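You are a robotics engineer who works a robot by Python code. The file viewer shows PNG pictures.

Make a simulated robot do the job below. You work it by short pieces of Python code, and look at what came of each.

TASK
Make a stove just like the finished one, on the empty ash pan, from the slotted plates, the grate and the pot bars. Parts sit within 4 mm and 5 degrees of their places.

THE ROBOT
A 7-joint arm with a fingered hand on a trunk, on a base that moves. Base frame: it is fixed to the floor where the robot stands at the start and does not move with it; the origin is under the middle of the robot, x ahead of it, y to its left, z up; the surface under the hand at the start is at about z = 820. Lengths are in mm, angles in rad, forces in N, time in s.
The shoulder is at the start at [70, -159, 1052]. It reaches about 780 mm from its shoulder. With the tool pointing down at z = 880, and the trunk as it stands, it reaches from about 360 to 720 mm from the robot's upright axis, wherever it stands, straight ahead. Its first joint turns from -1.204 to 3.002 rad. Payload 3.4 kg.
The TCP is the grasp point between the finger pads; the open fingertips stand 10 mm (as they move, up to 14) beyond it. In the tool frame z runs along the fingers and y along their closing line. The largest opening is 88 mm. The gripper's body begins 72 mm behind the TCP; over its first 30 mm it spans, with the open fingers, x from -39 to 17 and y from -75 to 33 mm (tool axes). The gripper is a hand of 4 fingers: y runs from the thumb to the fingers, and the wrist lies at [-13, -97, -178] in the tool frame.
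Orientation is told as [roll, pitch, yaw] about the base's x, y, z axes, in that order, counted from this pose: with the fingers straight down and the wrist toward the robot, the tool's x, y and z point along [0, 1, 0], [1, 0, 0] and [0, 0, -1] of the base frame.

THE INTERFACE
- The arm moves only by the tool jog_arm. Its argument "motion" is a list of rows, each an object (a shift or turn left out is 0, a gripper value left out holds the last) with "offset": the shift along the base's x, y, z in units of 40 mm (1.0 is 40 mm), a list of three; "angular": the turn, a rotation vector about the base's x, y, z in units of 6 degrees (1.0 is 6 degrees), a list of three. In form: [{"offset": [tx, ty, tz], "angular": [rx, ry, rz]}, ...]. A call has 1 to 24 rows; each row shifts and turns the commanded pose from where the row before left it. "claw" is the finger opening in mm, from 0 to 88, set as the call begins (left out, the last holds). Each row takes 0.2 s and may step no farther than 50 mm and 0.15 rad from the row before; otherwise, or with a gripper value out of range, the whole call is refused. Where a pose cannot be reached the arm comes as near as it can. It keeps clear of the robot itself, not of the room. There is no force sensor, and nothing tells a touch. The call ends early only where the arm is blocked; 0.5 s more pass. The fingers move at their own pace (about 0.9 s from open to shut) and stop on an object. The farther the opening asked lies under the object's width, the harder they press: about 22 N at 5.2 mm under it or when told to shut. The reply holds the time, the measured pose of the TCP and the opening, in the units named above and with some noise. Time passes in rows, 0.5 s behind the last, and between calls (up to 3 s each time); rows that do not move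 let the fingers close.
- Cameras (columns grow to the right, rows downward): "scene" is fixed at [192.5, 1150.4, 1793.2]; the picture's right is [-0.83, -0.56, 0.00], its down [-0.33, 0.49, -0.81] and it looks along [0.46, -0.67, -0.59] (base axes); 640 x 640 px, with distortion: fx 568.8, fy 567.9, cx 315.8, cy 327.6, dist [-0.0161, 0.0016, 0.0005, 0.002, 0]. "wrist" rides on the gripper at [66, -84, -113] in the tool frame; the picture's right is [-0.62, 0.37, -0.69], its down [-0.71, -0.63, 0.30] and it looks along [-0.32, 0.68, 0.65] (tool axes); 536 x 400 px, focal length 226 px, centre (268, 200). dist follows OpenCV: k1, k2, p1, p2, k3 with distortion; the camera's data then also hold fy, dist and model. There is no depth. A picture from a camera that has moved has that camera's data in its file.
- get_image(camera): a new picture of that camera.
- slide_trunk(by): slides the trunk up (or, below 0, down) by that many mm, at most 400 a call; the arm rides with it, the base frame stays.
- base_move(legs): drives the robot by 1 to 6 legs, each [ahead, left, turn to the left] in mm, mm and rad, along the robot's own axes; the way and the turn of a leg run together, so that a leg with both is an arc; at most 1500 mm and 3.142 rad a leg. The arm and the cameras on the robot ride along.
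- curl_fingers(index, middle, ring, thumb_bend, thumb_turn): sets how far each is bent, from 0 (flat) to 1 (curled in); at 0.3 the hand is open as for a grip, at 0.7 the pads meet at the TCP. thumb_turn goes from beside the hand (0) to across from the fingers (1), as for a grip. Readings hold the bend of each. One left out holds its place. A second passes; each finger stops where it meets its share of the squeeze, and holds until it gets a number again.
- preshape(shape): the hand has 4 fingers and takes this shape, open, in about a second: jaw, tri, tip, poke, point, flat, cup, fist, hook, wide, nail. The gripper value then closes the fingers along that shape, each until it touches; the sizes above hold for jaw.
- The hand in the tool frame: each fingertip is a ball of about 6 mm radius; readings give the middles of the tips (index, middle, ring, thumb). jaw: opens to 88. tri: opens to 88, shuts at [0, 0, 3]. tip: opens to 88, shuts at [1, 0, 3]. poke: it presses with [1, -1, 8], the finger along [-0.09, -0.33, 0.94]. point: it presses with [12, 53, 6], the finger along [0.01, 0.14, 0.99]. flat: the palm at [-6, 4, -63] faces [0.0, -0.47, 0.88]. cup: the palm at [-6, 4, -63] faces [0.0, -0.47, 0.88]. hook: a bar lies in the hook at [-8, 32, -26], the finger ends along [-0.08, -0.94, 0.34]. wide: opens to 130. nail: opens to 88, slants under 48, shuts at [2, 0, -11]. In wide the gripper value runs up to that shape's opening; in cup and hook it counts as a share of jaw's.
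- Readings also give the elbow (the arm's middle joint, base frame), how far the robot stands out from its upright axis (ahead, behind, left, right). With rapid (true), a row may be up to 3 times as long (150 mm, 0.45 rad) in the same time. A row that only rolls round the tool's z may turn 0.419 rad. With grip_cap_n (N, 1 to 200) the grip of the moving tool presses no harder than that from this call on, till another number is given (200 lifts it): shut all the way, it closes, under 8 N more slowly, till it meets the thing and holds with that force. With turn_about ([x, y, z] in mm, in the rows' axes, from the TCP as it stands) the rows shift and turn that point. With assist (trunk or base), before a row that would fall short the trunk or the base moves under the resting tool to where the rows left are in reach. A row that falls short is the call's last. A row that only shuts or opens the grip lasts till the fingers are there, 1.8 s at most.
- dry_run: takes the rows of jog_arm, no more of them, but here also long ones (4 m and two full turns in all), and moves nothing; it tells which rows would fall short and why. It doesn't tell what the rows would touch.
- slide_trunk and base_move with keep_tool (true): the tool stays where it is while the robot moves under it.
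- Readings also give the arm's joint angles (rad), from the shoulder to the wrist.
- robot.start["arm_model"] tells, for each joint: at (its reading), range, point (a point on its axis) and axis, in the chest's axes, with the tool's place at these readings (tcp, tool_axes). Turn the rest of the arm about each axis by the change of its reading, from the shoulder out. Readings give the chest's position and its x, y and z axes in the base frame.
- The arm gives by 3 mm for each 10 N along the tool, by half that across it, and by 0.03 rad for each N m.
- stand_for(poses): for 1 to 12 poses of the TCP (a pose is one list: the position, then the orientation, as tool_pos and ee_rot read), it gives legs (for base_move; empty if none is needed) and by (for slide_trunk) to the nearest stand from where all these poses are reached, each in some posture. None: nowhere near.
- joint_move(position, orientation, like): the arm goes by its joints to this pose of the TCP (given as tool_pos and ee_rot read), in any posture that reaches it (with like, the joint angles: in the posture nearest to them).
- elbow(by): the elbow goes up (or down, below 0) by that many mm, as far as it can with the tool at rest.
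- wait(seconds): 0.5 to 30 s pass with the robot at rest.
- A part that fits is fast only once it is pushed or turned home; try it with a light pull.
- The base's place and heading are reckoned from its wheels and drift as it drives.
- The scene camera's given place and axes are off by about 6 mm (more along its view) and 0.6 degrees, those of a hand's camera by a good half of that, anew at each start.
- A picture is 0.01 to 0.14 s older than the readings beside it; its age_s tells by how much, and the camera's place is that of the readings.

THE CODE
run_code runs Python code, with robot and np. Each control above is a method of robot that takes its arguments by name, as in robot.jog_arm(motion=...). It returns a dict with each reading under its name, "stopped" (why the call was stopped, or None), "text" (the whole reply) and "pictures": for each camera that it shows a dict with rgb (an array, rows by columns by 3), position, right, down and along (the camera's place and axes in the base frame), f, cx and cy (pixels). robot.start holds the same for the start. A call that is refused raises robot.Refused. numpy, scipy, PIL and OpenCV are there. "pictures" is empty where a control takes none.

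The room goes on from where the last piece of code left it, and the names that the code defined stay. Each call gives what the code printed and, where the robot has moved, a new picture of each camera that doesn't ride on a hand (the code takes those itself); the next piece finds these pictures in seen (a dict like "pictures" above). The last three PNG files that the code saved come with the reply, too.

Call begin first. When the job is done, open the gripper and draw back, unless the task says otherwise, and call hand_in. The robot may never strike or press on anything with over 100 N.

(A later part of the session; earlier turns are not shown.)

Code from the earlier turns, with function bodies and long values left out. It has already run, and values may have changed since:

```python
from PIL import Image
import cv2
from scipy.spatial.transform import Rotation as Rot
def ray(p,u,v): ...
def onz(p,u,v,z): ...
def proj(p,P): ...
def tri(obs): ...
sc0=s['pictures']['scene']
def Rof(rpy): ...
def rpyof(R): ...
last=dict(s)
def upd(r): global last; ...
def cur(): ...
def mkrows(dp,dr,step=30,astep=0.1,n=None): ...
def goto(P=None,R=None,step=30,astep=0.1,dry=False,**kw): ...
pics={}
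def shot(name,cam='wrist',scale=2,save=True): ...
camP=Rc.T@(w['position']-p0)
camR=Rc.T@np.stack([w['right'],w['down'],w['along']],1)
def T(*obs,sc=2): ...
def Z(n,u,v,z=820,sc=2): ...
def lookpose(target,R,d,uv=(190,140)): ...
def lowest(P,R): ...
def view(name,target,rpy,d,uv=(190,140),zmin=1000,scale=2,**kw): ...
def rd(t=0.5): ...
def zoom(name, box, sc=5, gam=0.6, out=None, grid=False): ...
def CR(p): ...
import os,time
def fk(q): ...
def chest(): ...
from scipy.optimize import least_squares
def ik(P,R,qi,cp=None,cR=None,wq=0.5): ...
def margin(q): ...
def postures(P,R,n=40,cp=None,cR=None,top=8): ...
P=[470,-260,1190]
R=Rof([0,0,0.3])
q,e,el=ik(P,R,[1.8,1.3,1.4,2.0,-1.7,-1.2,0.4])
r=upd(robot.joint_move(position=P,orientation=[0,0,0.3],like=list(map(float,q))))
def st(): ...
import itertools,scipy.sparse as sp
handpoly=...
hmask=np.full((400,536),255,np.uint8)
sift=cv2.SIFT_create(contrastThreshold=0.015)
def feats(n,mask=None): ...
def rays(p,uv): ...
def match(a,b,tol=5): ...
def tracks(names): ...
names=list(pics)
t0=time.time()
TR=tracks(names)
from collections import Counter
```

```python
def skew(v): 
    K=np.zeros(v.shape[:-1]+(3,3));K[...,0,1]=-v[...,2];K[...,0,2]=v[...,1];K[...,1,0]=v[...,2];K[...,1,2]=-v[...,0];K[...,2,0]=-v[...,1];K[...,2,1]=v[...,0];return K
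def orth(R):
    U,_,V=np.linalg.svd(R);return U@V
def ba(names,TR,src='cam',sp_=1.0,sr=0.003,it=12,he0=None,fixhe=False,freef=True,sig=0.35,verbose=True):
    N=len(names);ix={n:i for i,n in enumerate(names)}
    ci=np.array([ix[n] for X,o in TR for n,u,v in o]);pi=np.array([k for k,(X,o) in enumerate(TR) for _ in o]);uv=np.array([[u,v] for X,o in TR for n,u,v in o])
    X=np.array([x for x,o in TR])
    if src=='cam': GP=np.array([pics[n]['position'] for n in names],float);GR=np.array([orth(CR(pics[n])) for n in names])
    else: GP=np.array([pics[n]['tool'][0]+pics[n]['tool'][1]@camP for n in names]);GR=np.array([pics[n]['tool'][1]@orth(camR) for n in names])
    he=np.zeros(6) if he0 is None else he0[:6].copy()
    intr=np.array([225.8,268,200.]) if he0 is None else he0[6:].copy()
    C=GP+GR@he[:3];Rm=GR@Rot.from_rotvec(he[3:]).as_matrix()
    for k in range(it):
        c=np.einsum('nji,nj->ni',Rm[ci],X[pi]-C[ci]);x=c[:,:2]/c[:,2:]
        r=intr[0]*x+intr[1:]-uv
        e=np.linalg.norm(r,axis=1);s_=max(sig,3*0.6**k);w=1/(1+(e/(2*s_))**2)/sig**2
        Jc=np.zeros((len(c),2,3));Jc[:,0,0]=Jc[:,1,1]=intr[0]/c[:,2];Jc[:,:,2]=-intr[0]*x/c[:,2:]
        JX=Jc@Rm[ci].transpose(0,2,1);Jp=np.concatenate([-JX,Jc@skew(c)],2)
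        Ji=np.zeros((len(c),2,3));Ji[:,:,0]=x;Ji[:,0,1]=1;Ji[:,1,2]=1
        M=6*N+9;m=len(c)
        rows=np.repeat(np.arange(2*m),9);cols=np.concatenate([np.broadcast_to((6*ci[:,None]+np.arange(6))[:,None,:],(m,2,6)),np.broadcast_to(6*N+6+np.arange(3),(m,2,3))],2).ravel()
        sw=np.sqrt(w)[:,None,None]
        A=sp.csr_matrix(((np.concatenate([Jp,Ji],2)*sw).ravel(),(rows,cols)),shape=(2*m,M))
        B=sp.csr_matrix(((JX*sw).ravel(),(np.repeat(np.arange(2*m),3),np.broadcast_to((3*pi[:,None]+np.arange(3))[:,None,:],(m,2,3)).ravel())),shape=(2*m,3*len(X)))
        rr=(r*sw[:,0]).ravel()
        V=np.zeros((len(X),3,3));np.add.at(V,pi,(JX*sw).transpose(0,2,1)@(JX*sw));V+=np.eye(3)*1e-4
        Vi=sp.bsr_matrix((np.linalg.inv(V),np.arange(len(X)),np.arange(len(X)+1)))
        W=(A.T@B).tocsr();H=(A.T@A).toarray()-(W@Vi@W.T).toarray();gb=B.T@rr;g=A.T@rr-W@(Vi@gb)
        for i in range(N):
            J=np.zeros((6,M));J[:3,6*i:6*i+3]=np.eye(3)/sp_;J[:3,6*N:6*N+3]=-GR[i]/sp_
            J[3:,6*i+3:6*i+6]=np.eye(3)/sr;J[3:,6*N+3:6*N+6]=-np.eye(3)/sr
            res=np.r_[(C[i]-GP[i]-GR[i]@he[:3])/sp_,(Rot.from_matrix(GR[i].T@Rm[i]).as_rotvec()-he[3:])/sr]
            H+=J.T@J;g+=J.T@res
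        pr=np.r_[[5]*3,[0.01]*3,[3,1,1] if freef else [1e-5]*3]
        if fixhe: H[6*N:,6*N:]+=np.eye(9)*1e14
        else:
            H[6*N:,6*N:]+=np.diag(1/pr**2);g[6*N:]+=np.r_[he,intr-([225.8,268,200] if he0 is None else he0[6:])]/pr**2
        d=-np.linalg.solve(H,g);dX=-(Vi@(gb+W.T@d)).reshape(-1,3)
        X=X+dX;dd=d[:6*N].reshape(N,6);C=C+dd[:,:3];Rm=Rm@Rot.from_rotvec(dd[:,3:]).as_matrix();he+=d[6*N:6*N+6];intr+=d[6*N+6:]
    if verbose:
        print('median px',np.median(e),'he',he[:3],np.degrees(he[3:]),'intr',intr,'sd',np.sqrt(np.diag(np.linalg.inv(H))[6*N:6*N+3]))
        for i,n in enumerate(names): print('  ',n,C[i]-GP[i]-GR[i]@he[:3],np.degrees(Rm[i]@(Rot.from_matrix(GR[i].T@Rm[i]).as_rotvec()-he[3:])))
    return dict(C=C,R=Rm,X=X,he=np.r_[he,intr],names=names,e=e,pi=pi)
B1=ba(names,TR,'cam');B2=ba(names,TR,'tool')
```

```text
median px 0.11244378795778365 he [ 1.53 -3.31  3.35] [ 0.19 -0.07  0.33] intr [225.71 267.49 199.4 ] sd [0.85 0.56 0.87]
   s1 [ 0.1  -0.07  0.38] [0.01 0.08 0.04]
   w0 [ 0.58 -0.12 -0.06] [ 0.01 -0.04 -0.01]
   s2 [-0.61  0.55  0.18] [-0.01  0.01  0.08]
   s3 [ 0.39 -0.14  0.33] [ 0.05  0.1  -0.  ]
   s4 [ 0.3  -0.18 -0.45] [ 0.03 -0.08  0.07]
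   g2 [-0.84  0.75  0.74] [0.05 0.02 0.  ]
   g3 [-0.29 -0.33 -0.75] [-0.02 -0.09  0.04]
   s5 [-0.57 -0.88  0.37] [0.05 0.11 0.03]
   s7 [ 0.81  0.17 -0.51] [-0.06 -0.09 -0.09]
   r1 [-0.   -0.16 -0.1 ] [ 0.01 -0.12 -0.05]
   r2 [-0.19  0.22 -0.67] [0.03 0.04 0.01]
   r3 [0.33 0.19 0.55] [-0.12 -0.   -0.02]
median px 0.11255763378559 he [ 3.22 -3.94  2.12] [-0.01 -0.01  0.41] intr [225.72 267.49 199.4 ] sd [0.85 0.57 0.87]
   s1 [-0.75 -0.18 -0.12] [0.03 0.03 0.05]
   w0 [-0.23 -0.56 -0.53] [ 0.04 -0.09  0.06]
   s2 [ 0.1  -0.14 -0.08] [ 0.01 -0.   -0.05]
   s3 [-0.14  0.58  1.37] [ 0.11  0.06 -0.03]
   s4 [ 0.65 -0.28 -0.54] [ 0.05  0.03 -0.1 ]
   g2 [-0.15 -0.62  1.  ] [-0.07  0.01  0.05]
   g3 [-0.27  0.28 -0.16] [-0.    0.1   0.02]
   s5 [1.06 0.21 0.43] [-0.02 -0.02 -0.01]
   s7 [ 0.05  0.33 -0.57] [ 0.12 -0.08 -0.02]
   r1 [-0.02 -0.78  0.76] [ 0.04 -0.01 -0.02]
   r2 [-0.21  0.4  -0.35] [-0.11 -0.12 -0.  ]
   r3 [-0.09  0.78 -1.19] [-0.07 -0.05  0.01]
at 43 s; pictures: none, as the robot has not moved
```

```python
F,CX,CY=225.75,267.5,199.5
he0=np.r_[np.zeros(6),F,CX,CY]
B1=ba(names,TR,'cam',he0=he0,freef=False,sp_=0.6,sr=0.0015,verbose=False);B2=ba(names,TR,'tool',he0=he0,freef=False,sp_=0.6,sr=0.0015,verbose=False)
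HEc=B1['he'].copy();HEt=B2['he'].copy();print(HEc,HEt)
tcP=camP+orth(camR)@HEt[:3];tcR=orth(camR)@Rot.from_rotvec(HEt[3:6]).as_matrix();print(tcP,tcR)
def setprior(p):
    G=orth(CR(p));C1=p['position']+G@HEc[:3];R1=G@Rot.from_rotvec(HEc[3:6]).as_matrix()
    P,R=p['tool'];C2=P+R@tcP;R2=R@tcR
    p['C']=(C1+C2)/2;p['R']=orth(R1+R2)
for i,n in enumerate(names): pics[n]['C']=(B1['C'][i]+B2['C'][i])/2;pics[n]['R']=orth(B1['R'][i]+B2['R'][i])
X=(B1['X']+B2['X'])/2
m=(abs(X[:,2]-820)<5);print(m.sum(),np.median(X[m,2]))
A=np.c_[X[m,0]-450,X[m,1]+300,np.ones(m.sum())];print(least_squares(lambda c:A@c-X[m,2],[0,0,820],loss='cauchy',f_scale=0.5).x*[1000,1000,1])
def pj(p,P):
    c=(np.atleast_2d(P)-p['C'])@p['R'];return np.c_[CX+F*c[:,0]/c[:,2],CY+F*c[:,1]/c[:,2]]
def ry(p,u,v):
    d=p['R']@[(u-CX)/F,(v-CY)/F,1];return p['C'],d/np.linalg.norm(d)
def T(*obs,sc=2):
    A=np.zeros((3,3));b=np.zeros(3);ob=[(pics[n],(u+.5)/sc-.5,(v+.5)/sc-.5) for n,u,v in obs]
    for p,u,v in ob:
        o,d=ry(p,u,v);M=np.eye(3)-np.outer(d,d);A+=M;b+=M@o
    X=np.linalg.solve(A,b);return X,[round(float(np.linalg.norm(pj(p,X)[0]-[u,v])),1) for p,u,v in ob]
def Z(n,u,v,z=820,sc=2):
    o,d=ry(pics[n],(u+.5)/sc-.5,(v+.5)/sc-.5);return o+d*(z-o[2])/d[2]
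from PIL import ImageDraw
def rect(n,O,ex,ey,xr,yr,res=5,gam=0.55,grid=10,label=True):
    p=pics[n];xs=np.arange(xr[0],xr[1],1/res);ys=np.arange(yr[1],yr[0],-1/res)
    G=np.array(O)+xs[None,:,None]*np.array(ex)+ys[:,None,None]*np.array(ey)
    uv=pj(p,G.reshape(-1,3)).reshape(len(ys),len(xs),2).astype(np.float32)
    a=cv2.remap(p['rgb'],uv[...,0],uv[...,1],cv2.INTER_CUBIC);a=((a/255.)**gam*255).astype(np.uint8)
    im=Image.fromarray(a);d=ImageDraw.Draw(im,'RGBA')
    if grid:
        for x in np.arange(np.ceil(xr[0]/grid)*grid,xr[1],grid):
            d.line([((x-xr[0])*res,0),((x-xr[0])*res,im.height)],fill=(0,255,255,110 if x==0 else 40))
            if x%(2*grid)==0:d.text(((x-xr[0])*res+2,2),'%g'%x,fill=(255,255,0,255))
        for y in np.arange(np.ceil(yr[0]/grid)*grid,yr[1],grid):
            d.line([(0,(yr[1]-y)*res),(im.width,(yr[1]-y)*res)],fill=(0,255,255,110 if y==0 else 40))
            if y%(2*grid)==0:d.text((2,(yr[1]-y)*res+2),'%g'%y,fill=(255,255,0,255))
    d.text((im.width-40,im.height-14),n,fill=(255,0,0,255))
    return im
def tile(ims,fn,cols=None):
    cols=cols or len(ims);w=max(i.width for i in ims);h=max(i.height for i in ims)
    o=Image.new('RGB',(w*cols,h*((len(ims)+cols-1)//cols)))
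    for k,i in enumerate(ims): o.paste(i,(k%cols*w,k//cols*h))
    o.save(fn)
print(T(('s2',408,268),('s3',428,255),('s4',447,269),('s5',390,237),('s7',393,255)))
print(T(('s2',402,98),('s4',507,224)),T(('s2',414,410),('s4',325,364)))
print(T(('s2',200,255),('s4',328,119),('s3',229,203)),T(('s2',573,273),('s3',539,285),('s5',463,174)))
print(T(('s3',157,501),('s4',102,334),('s5',300,527)),T(('s3',146,237),('s5',34,355),('r1',307,530)),T(('s3',438,462),('s4',341,546)))
```

```text
[  1.55  -3.26   3.35   0.    -0.     0.01 225.75 267.5  199.5 ] [  3.31  -3.91   2.05  -0.    -0.     0.01 225.75 267.5  199.5 ]
[  65.91  -79.3  -113.61] [[-0.62 -0.71 -0.32]
 [ 0.36 -0.63  0.68]
 [-0.69  0.31  0.65]]
1126 819.6710264306541
[  0.61  -0.58 819.65]
(array([ 475.78, -321.05,  975.97]), [1.3, 0.6, 0.7, 1.0, 0.8])
(array([ 519.49, -271.44,  974.68]), [0.4, 0.3]) (array([ 431.47, -372.17,  955.56]), [0.1, 0.2])
(array([ 418.95, -269.5 ,  975.41]), [0.9, 2.0, 1.6]) (array([ 532.78, -370.83,  976.17]), [0.5, 0.5, 0.3])
(array([ 363.96, -322.05,  832.55]), [1.2, 1.2, 0.1]) (array([ 462.59, -209.3 ,  831.29]), [1.4, 0.6, 1.3]) (array([ 489.49, -431.28,  831.77]), [0.4, 0.5])
at 43 s; pictures: none, as the robot has not moved
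```

```python
a=np.radians(-41.7);Mo=np.array([475.8,-321.0,819.7]);mx=np.array([np.cos(a),np.sin(a),0]);my=np.array([-np.sin(a),np.cos(a),0]);ez=np.array([0,0,1.])
tile([rect(n,Mo+ez*145,mx,my,(-90,90),(-90,90),res=4) for n in('s2','s3','s4','s7')],'a.png',2)
tile([rect(n,Mo+ez*12,mx,my,(-100,100),(-100,100),res=3.5) for n in('s2','s3','s4','s5')],'b.png',2)
tile([rect(n,Mo-my*48,mx,ez,(-90,90),(-5,165),res=4) for n in('s3','s4')]+[rect(n,Mo-mx*60,my,ez,(-90,90),(-5,165),res=4) for n in('s5','r1')],'c.png',2)
```

```text
at 43 s; pictures: a.png, b.png, c.png
```

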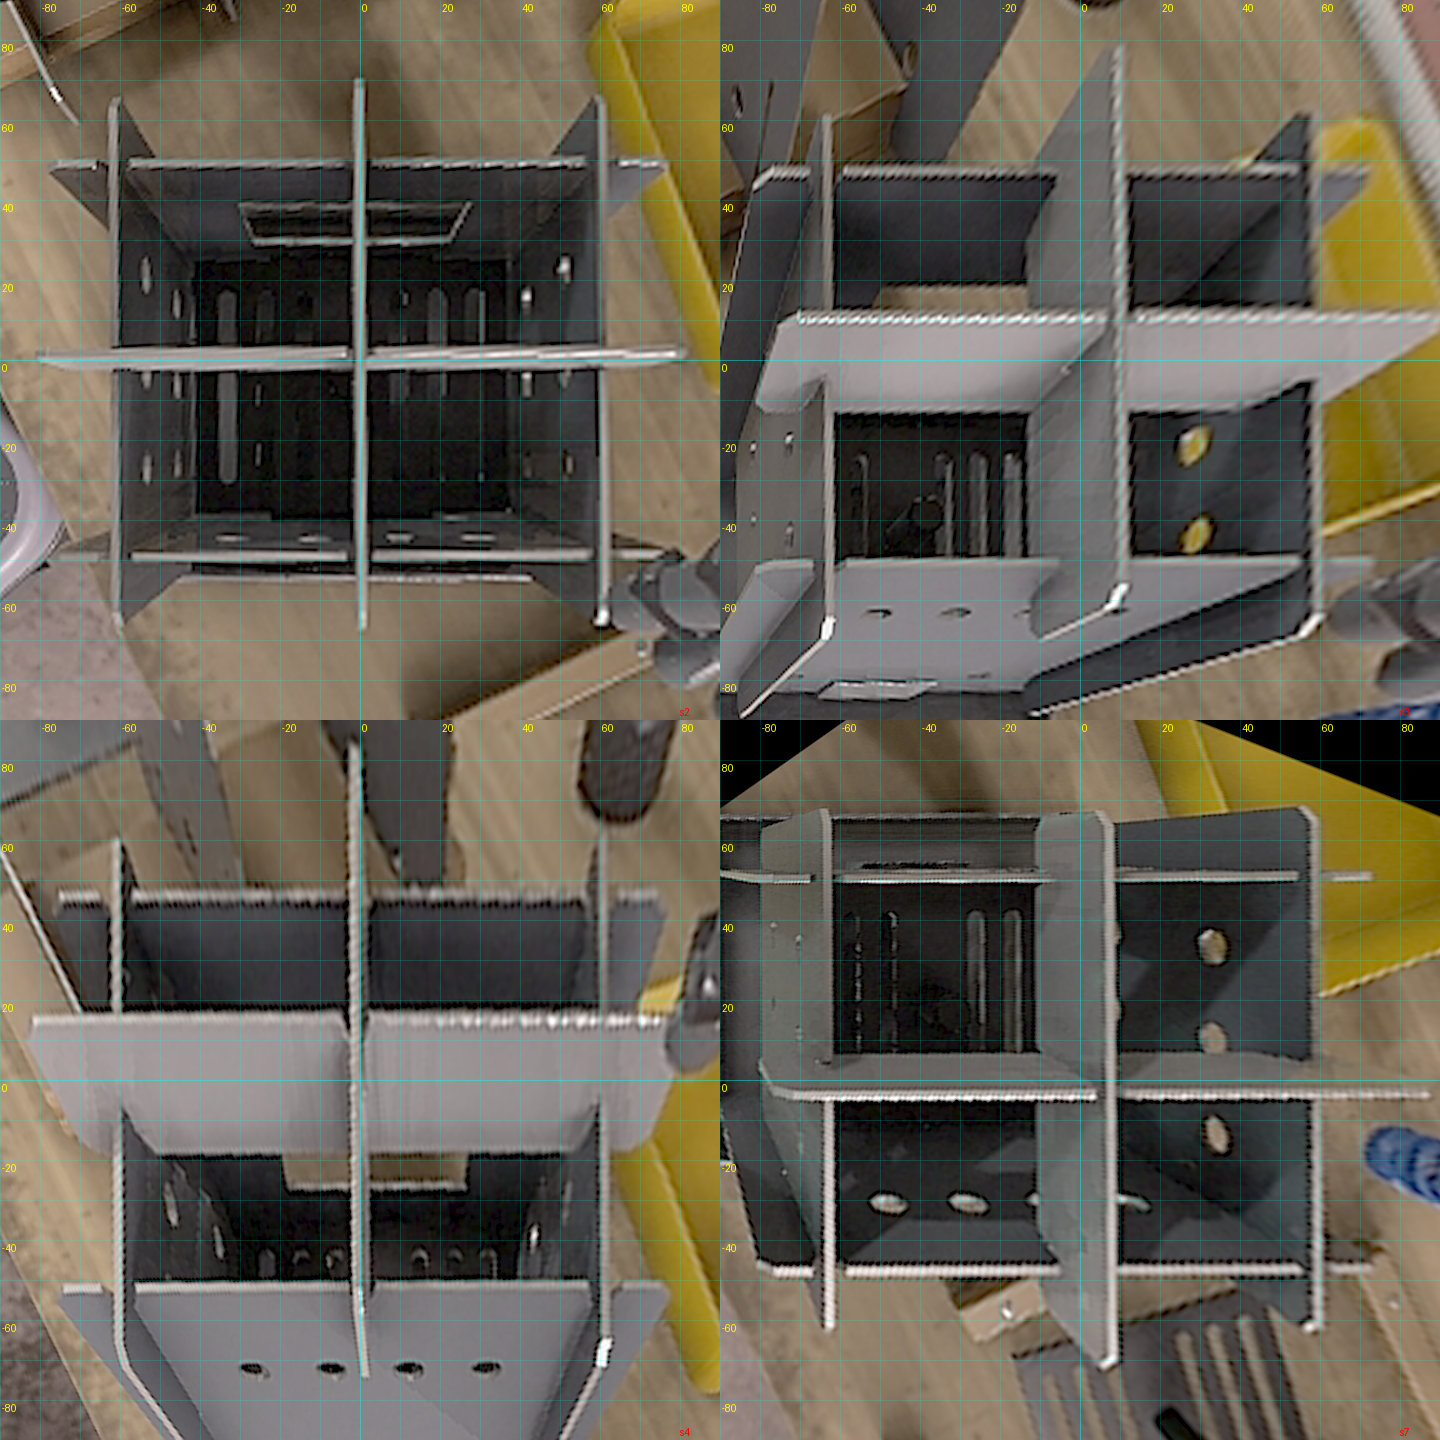

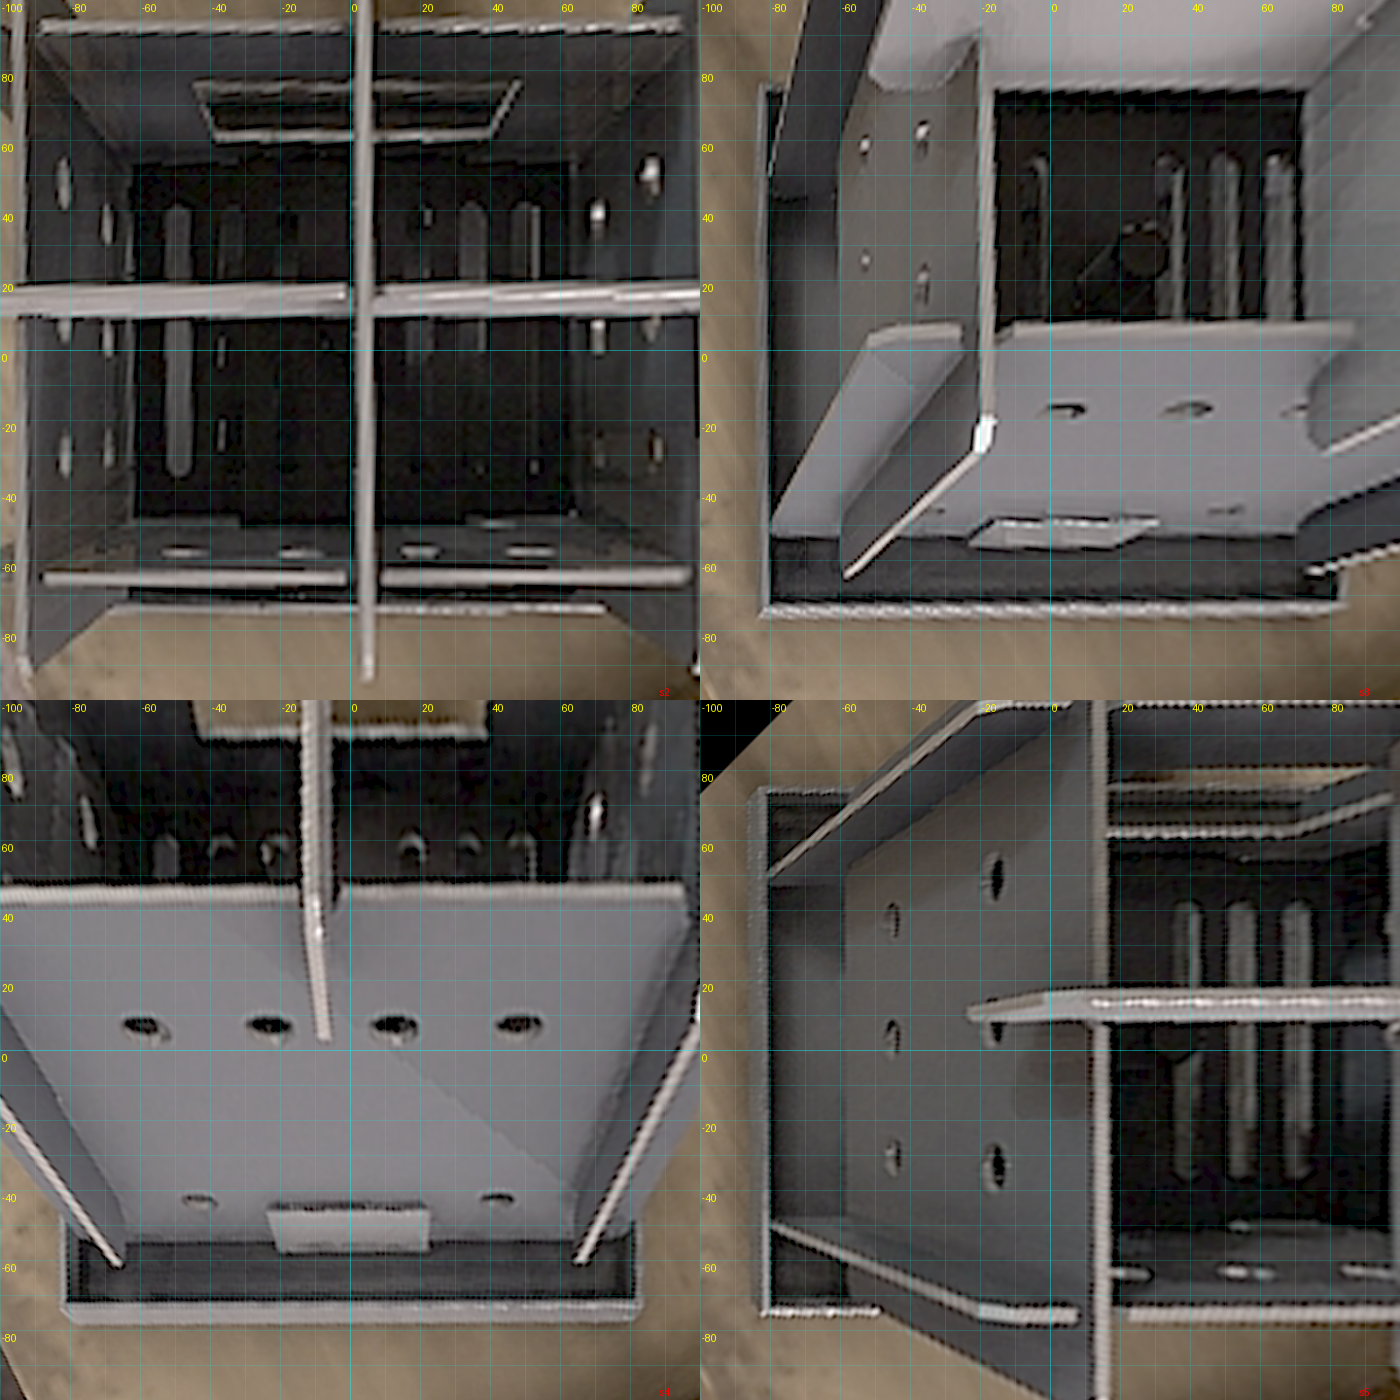

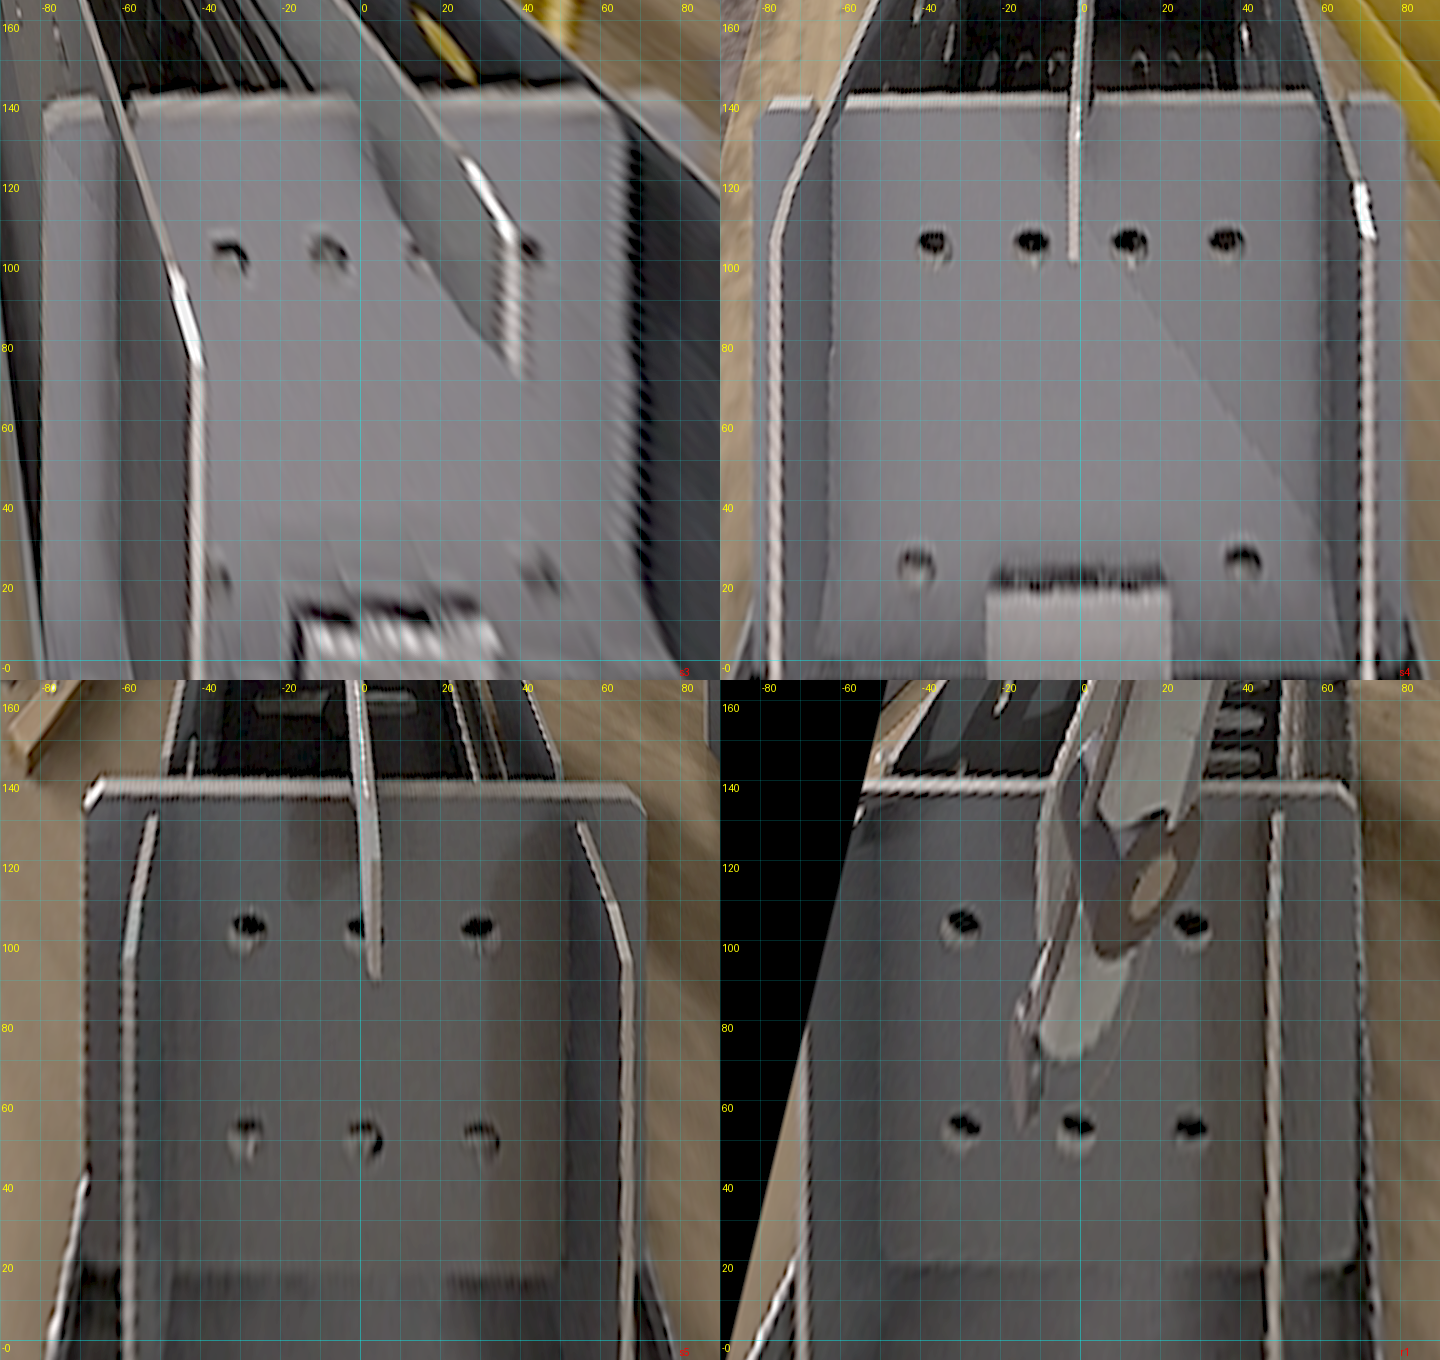

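```python
bh=[T(('r1',427,181),('r2',492,263),('r3',486,170)),T(('r1',446,214),('r2',490,290),('r3',493,213)),T(('r1',464,246),('r2',487,319),('r3',500,255)),T(('r1',482,278),('r2',484,350),('r3',507,297))]
for b in bh: print(b)
sa=T(('r1',294,125),('r2',401,154),('r3',323,96));sb=T(('r1',432,357),('r2',360,331),('r3',380,371));print(sa,sb)
ba_=T(('r1',96,219),('r2',240,161),('r3',187,153));bb=T(('r1',271,470),('r2',146,361),('r3',251,409));print(ba_,bb)
def frame2(A,B):
    A=np.array(A);B=np.array(B);O=(A+B)/2;O[2]=819.7;e=B-A;e[2]=0;e/=np.linalg.norm(e);print(O,np.degrees(np.arctan2(e[1],e[0])));return O,e
O,e=frame2(bh[0][0],bh[3][0]);tile([rect(n,O,e,ez,(-90,90),(-5,150),res=4) for n in('r1','r3')],'a.png')
O,e=frame2(sa[0],sb[0]);tile([rect(n,O,e,ez,(-90,90),(-5,135),res=4) for n in('r1','w0')],'b.png')
O,e=frame2(ba_[0],bb[0]);tile([rect(n,O,e,ez,(-90,90),(-5,55),res=6) for n in('r1','w0')],'c.png',1)
```

```text
(array([642.15, -98.69, 933.48]), [0.2, 0.1, 0.3])
(array([ 635.73, -121.76,  933.33]), [0.2, 0.2, 0.4])
(array([ 629.55, -144.57,  932.55]), [0.1, 0.2, 0.3])
(array([ 622.83, -167.9 ,  932.37]), [0.3, 0.2, 0.3])
(array([572.87, -48.56, 941.92]), [0.4, 0.4, 0.7]) (array([ 536.47, -176.39,  941.89]), [1.5, 1.4, 0.7])
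(array([507.68, -18.91, 854.85]), [0.7, 0.4, 0.2]) (array([ 466.83, -166.71,  855.44]), [0.4, 0.4, 0.4])
[ 632.49 -133.29  819.7 ] -105.5971221233321
[ 554.67 -112.48  819.7 ] -105.89121147245167
[487.26 -92.81 819.7 ] -105.45021199749378
at 43 s; pictures: a.png, b.png, c.png
```

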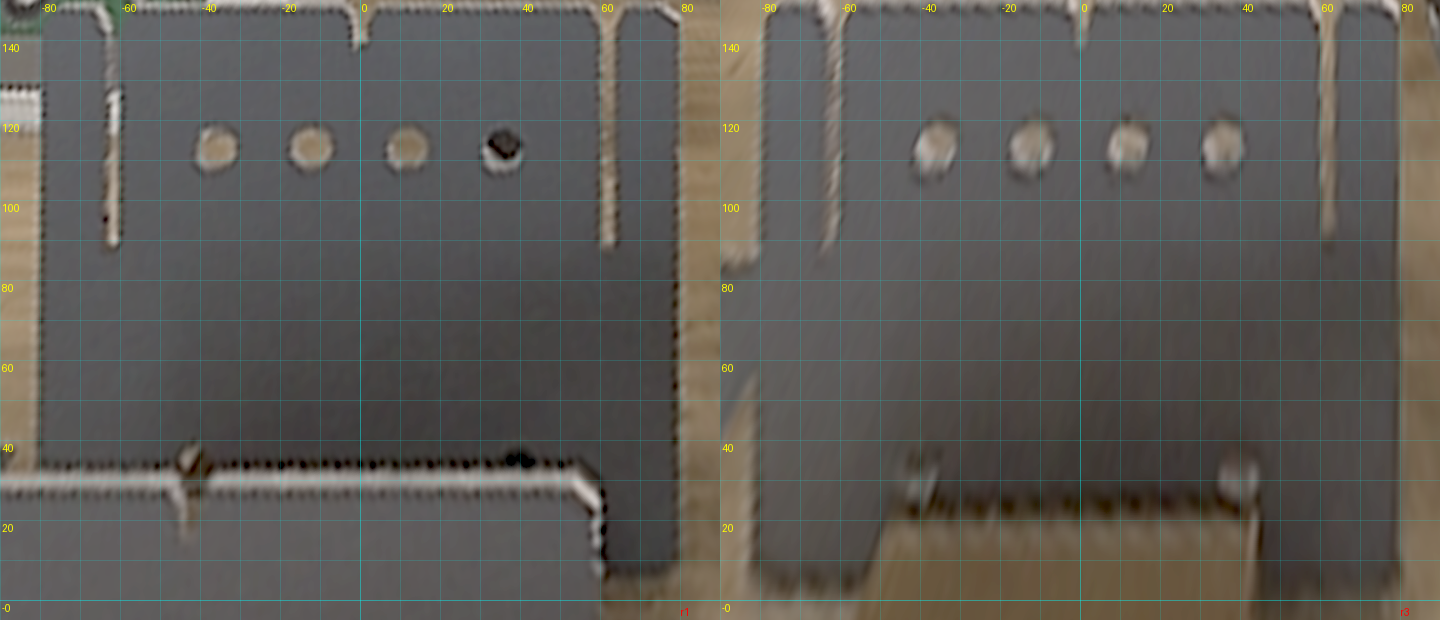

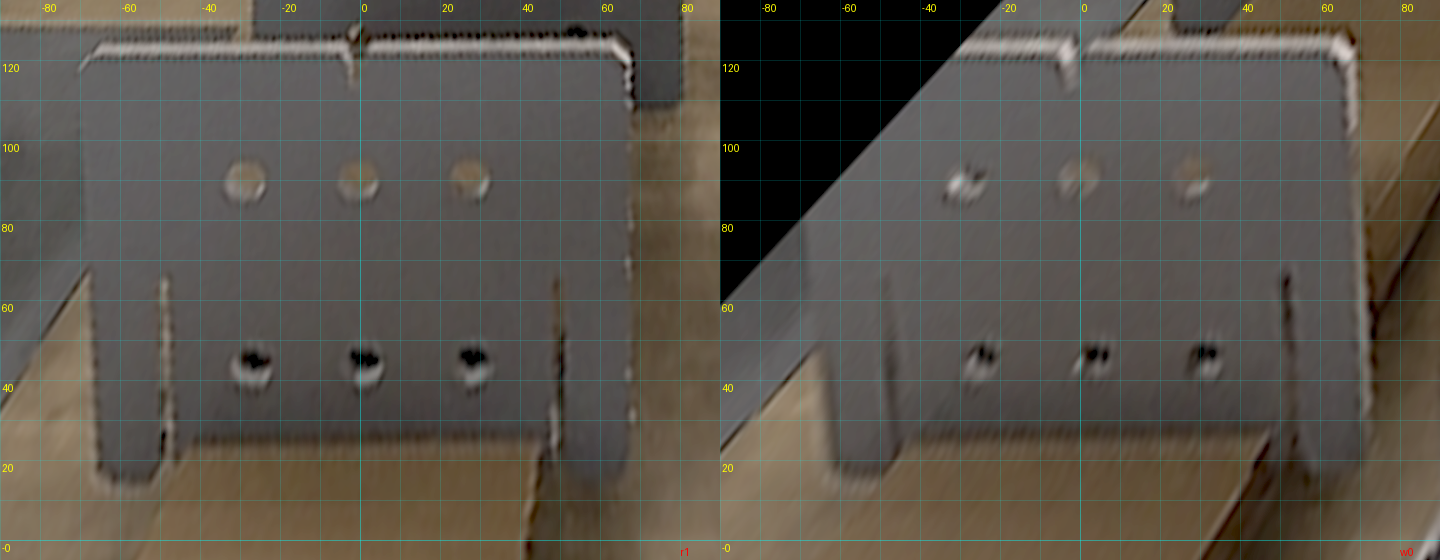

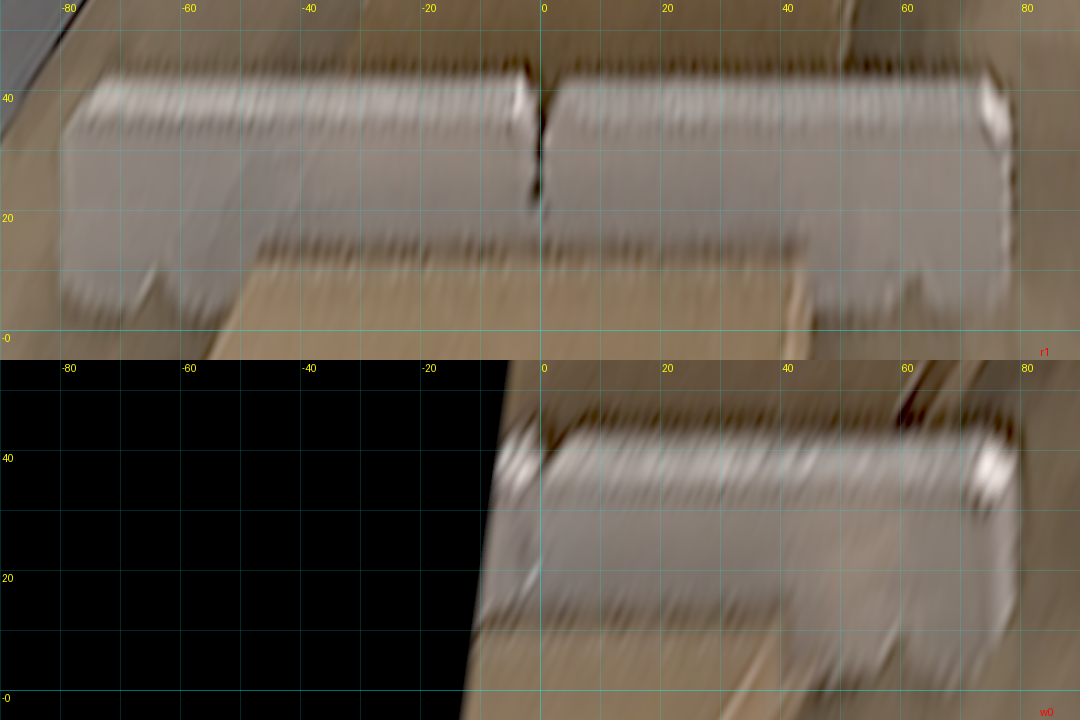

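```python
def shot(name,cam='wrist',scale=2,save=True,n=1):
    rd(0.5)
    r=robot.get_image(camera=cam);p=dict(r['pictures'][cam]);p['tool']=cur();p['base']=list(last['robot x, y, heading']);p['tips']=np.array(last['fingertips'])
    if n>1:
        acc=[p['rgb'].astype(float)]+[robot.get_image(camera=cam)['pictures'][cam]['rgb'].astype(float) for i in range(n-1)]
        p['rgb']=np.mean(acc,0).round().astype(np.uint8)
    if cam=='wrist': setprior(p)
    pics[name]=p
    if save:
        im=Image.fromarray(p['rgb']);im.resize((im.width*scale,im.height*scale),Image.LANCZOS).save(name+'.png')
    return p
for a in [('s5',20,555),('s5',480,582),('s7',20,498),('s7',560,496),('r3',30,150),('r3',200,745),('r2',150,50),('r2',5,210)]: print(Z(*a))
print([onz(sc0,u,v,0) for u,v in [(565,435),(300,639),(500,639),(200,639)]])
goto([450,-100,1120],Rof([0,0.2,1.2]));st();shot('f1')
goto([400,50,1120],Rof([0,0.2,1.7]));st();shot('f2');
```

```text
[ 370.88 -210.    820.  ]
[ 301.56 -456.17  820.  ]
[ 374.34 -205.71  820.  ]
[ 257.33 -623.71  820.  ]
[435.47  16.57 820.  ]
[ 331.41 -353.93  820.  ]
[461.59  79.14 820.  ]
[410.15 -75.78 820.  ]
[array([ 266.39, -840.09,    0.  ]), array([706.99, 483.47,   0.  ]), array([201.01, 138.49,   0.  ]), array([959.75, 657.3 ,   0.  ])]
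at [ 451.2  -99.  1121.4] [-0.06 11.34 68.58] err [-1.2 -1.  -1.4] [-0.09  0.09  0.16] gap 87.9
q [1.948, 0.953, 1.475, 1.862, -1.178, -1.279, -0.288] elbow [240.6, -371.0, 1266.0] chest [0.9, -1.3, 1201.3] base [0.6, 0.9, 0.0]
at [ 399.8   49.4 1116.9] [-0.4  11.4  97.63] err [0.2 0.6 3.1] [-0.11  0.38 -0.31] gap 87.9
q [1.888, 0.543, 1.559, 1.826, -1.093, -1.237, -0.436] elbow [314.9, -279.4, 1278.9] chest [1.0, -1.1, 1201.5] base [0.6, 0.9, 0.0]
at 48 s; pictures: scene, f1.png, f2.png
```

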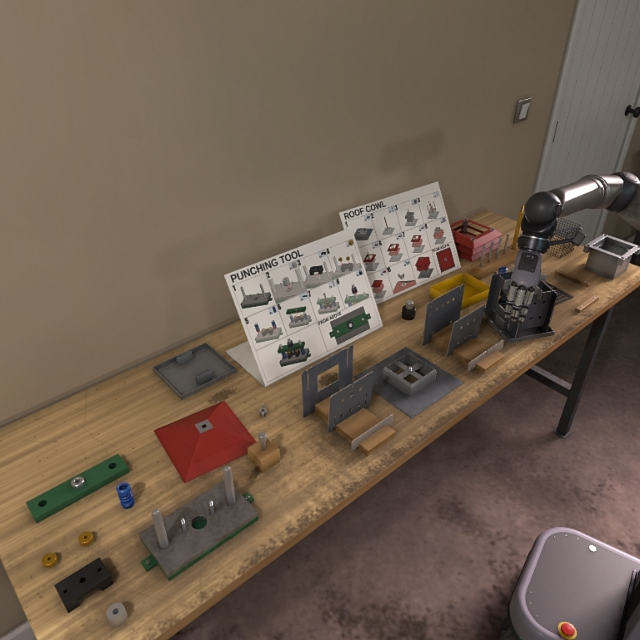

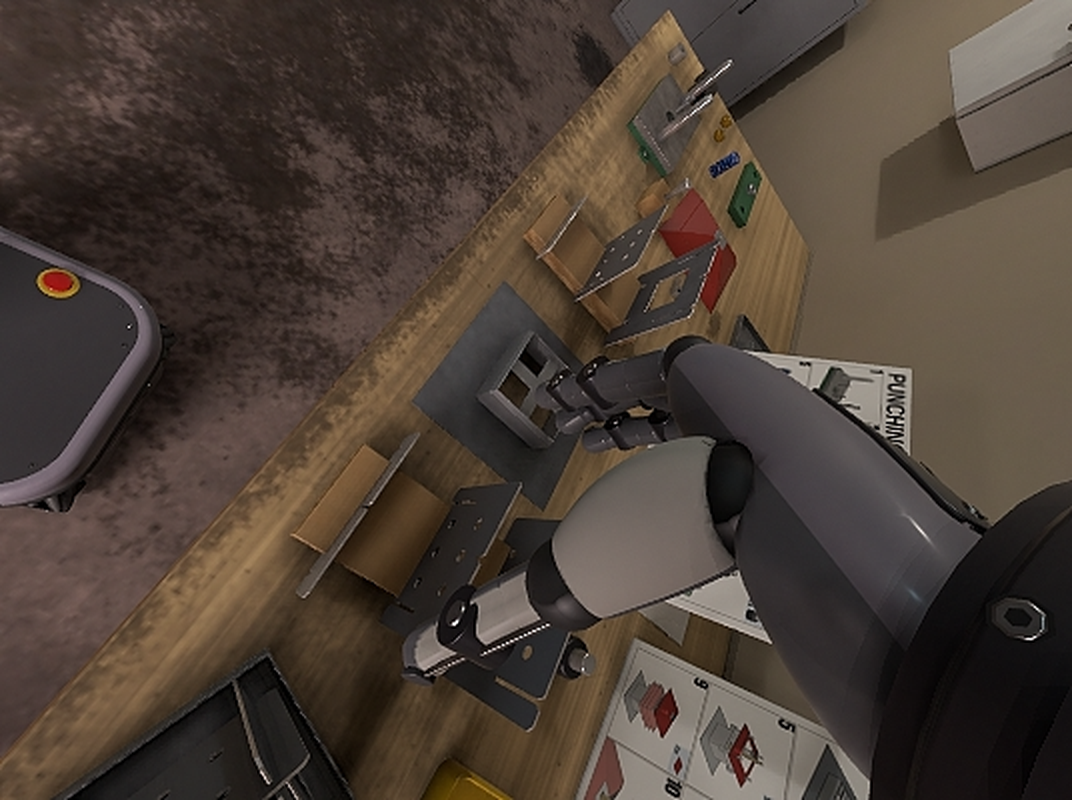

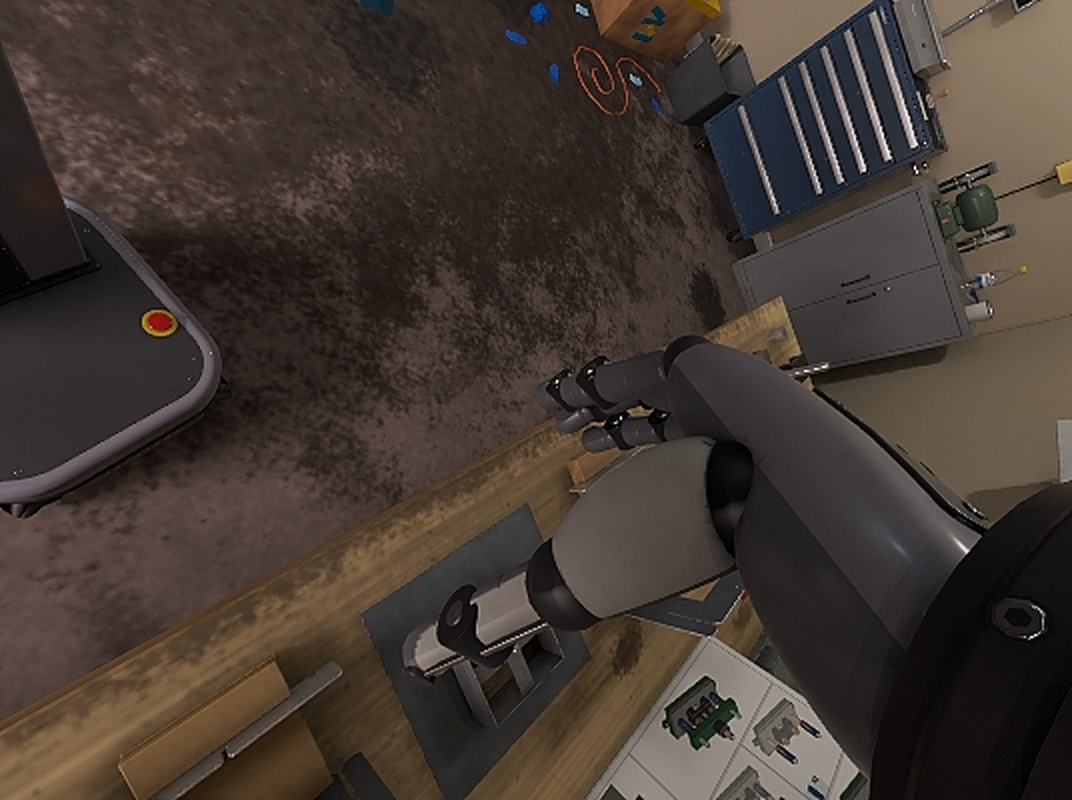

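```python
BU=np.array([0.27,0.963,0]);BN=np.array([0.963,-0.27,0]);BD=412
def ud(P): P=np.array(P,float);return np.array([P[:2]@BU[:2],P[:2]@BN[:2]-BD])
def W(u,d,z=820): return u*BU+(d+BD)*BN+z*ez
def drive(x,y,h,**kw):
    bx,by,bh=last['robot x, y, heading'];dx,dy=x-bx,y-by;dh=h-bh
    c,s_=np.cos(bh),np.sin(bh);a,l=c*dx+s_*dy,-s_*dx+c*dy
    legs=[]
    if np.hypot(a,l)>2: legs.append([float(a),float(l),0.])
    if abs(dh)>0.01: legs.append([0.,0.,float(dh)])
    r=upd(robot.base_move(legs=legs,**kw));st();print('tool',last['tool_pos'],np.degrees(last['ee_rot']));return r
goto([470,-200,1130],Rof([0,0.1,0.3]));st()
r=drive(200,560,0.15);print(r['text'])
shot('l0');
```

```text
at [ 470.6 -198.4 1131.4] [ 0.4   5.73 17.59] err [-0.6 -1.6 -1.4] [-0.38 -0.12 -0.36] gap 87.9
q [2.1, 1.236, 1.353, 2.004, -1.539, -1.265, 0.489] elbow [174.3, -414.4, 1257.8] chest [0.0, -2.7, 1202.0] base [0.6, 0.9, 0.0]
q [2.101, 1.236, 1.353, 2.005, -1.538, -1.267, 0.489] elbow [439.8, 181.7, 1256.7] chest [202.2, 559.8, 1201.5] base [201.5, 557.9, 0.157]
tool [696.9, 440.6, 1131.7] [ 0.52  5.67 26.64]
t: 56.0
tool_pos: [696.9, 440.6, 1131.7]
ee_rot: [0.009, 0.099, 0.465]
finger_gap: 87.9
shape: jaw
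bend: [0.3, 0.3, 0.3, 0.3, 0.97]
fingertips: [[4.7, 48.8, 2.5], [-9.0, 50.0, 3.1], [-23.1, 49.6, 0.2], [0.6, -49.7, 0.8]]
joint angles: [2.101, 1.236, 1.353, 2.005, -1.538, -1.267, 0.489]
elbow: [439.8, 181.7, 1256.7]
trunk travel left (down, up): [-825.0, 15.0]
robot x, y, heading: [201.5, 557.9, 0.157]
stands out: [538.0, 256.0, 265.0, 484.0]
chest position: [202.2, 559.8, 1201.5]
chest axes: [[0.9872, 0.1597, 0.0001], [-0.1597, 0.9872, 0.002], [0.0002, -0.002, 1.0]]
at 56 s; pictures: scene, l0.png
```

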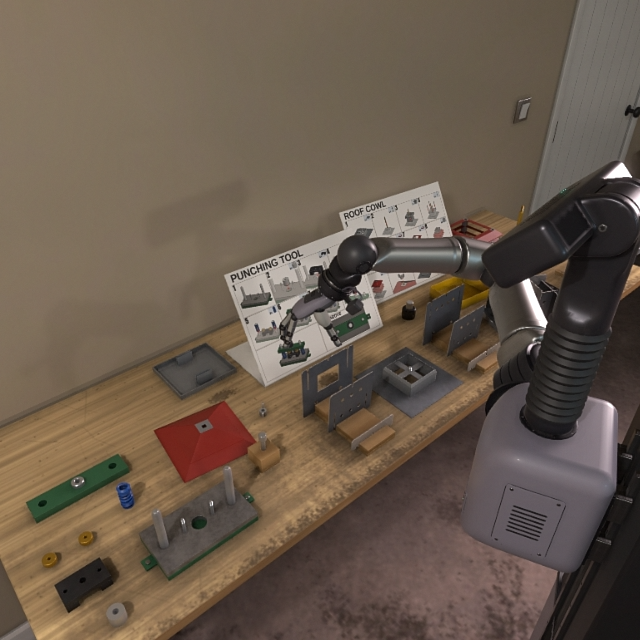

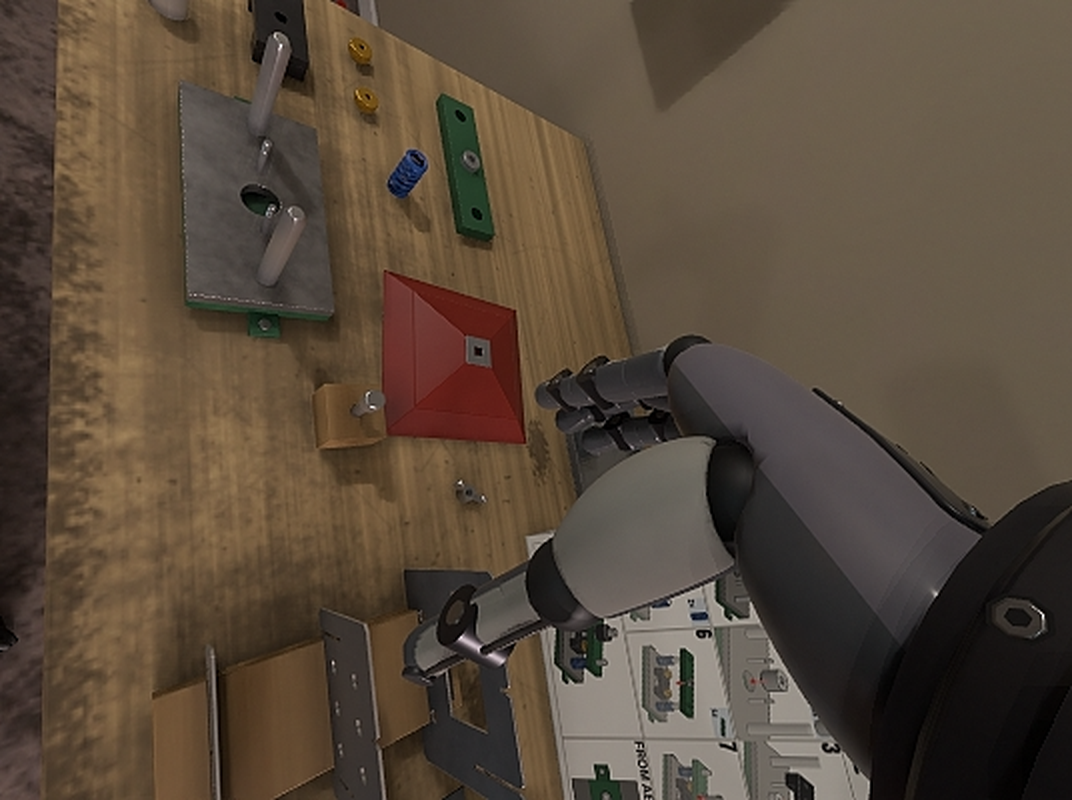

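```python
view('l1',[680,310,880],[0,0.0,0.0],290,uv=(190,140),zmin=1010);st()
view('l2',[680,310,880],[0,0.0,0.8],290,uv=(190,140),zmin=1010);st()
view('l3',[680,310,880],[0,0.5,0.3],290,uv=(190,140),zmin=1010);st()
```

```text
at [ 570.   223.8 1021. ] [-0.06 -0.06 -0.23] err [ 1.93 -1.17 -1.  ] [0.06 0.06 0.23] gap 87.9
q [2.033, 2.279, 1.304, 2.367, -1.888, -1.223, 0.278] elbow [192.3, 169.1, 1123.6] chest [201.7, 560.0, 1201.5] base [201.5, 557.9, 0.157]
at [ 668.4  173.4 1019.3] [ 0.11  0.   46.01] err [-1.02 -1.79  0.7 ] [-0.08 -0.08 -0.17] gap 87.9
q [2.147, 1.782, 1.101, 1.557, -1.194, -1.241, -0.906] elbow [320.0, 138.6, 1174.0] chest [202.3, 559.7, 1201.5] base [201.5, 557.9, 0.157]
at [ 663.4  211.4 1047.9] [ 0.11 28.53 17.19] err [-0.38  1.89  0.6 ] [-0.13  0.08  0.05] gap 87.9
q [2.103, 1.522, 1.166, 1.649, -1.532, -1.548, -0.016] elbow [378.9, 148.3, 1216.2] chest [202.6, 559.9, 1201.5] base [201.5, 557.9, 0.157]
at 66 s; pictures: scene, l1.png, l2.png, l3.png
```

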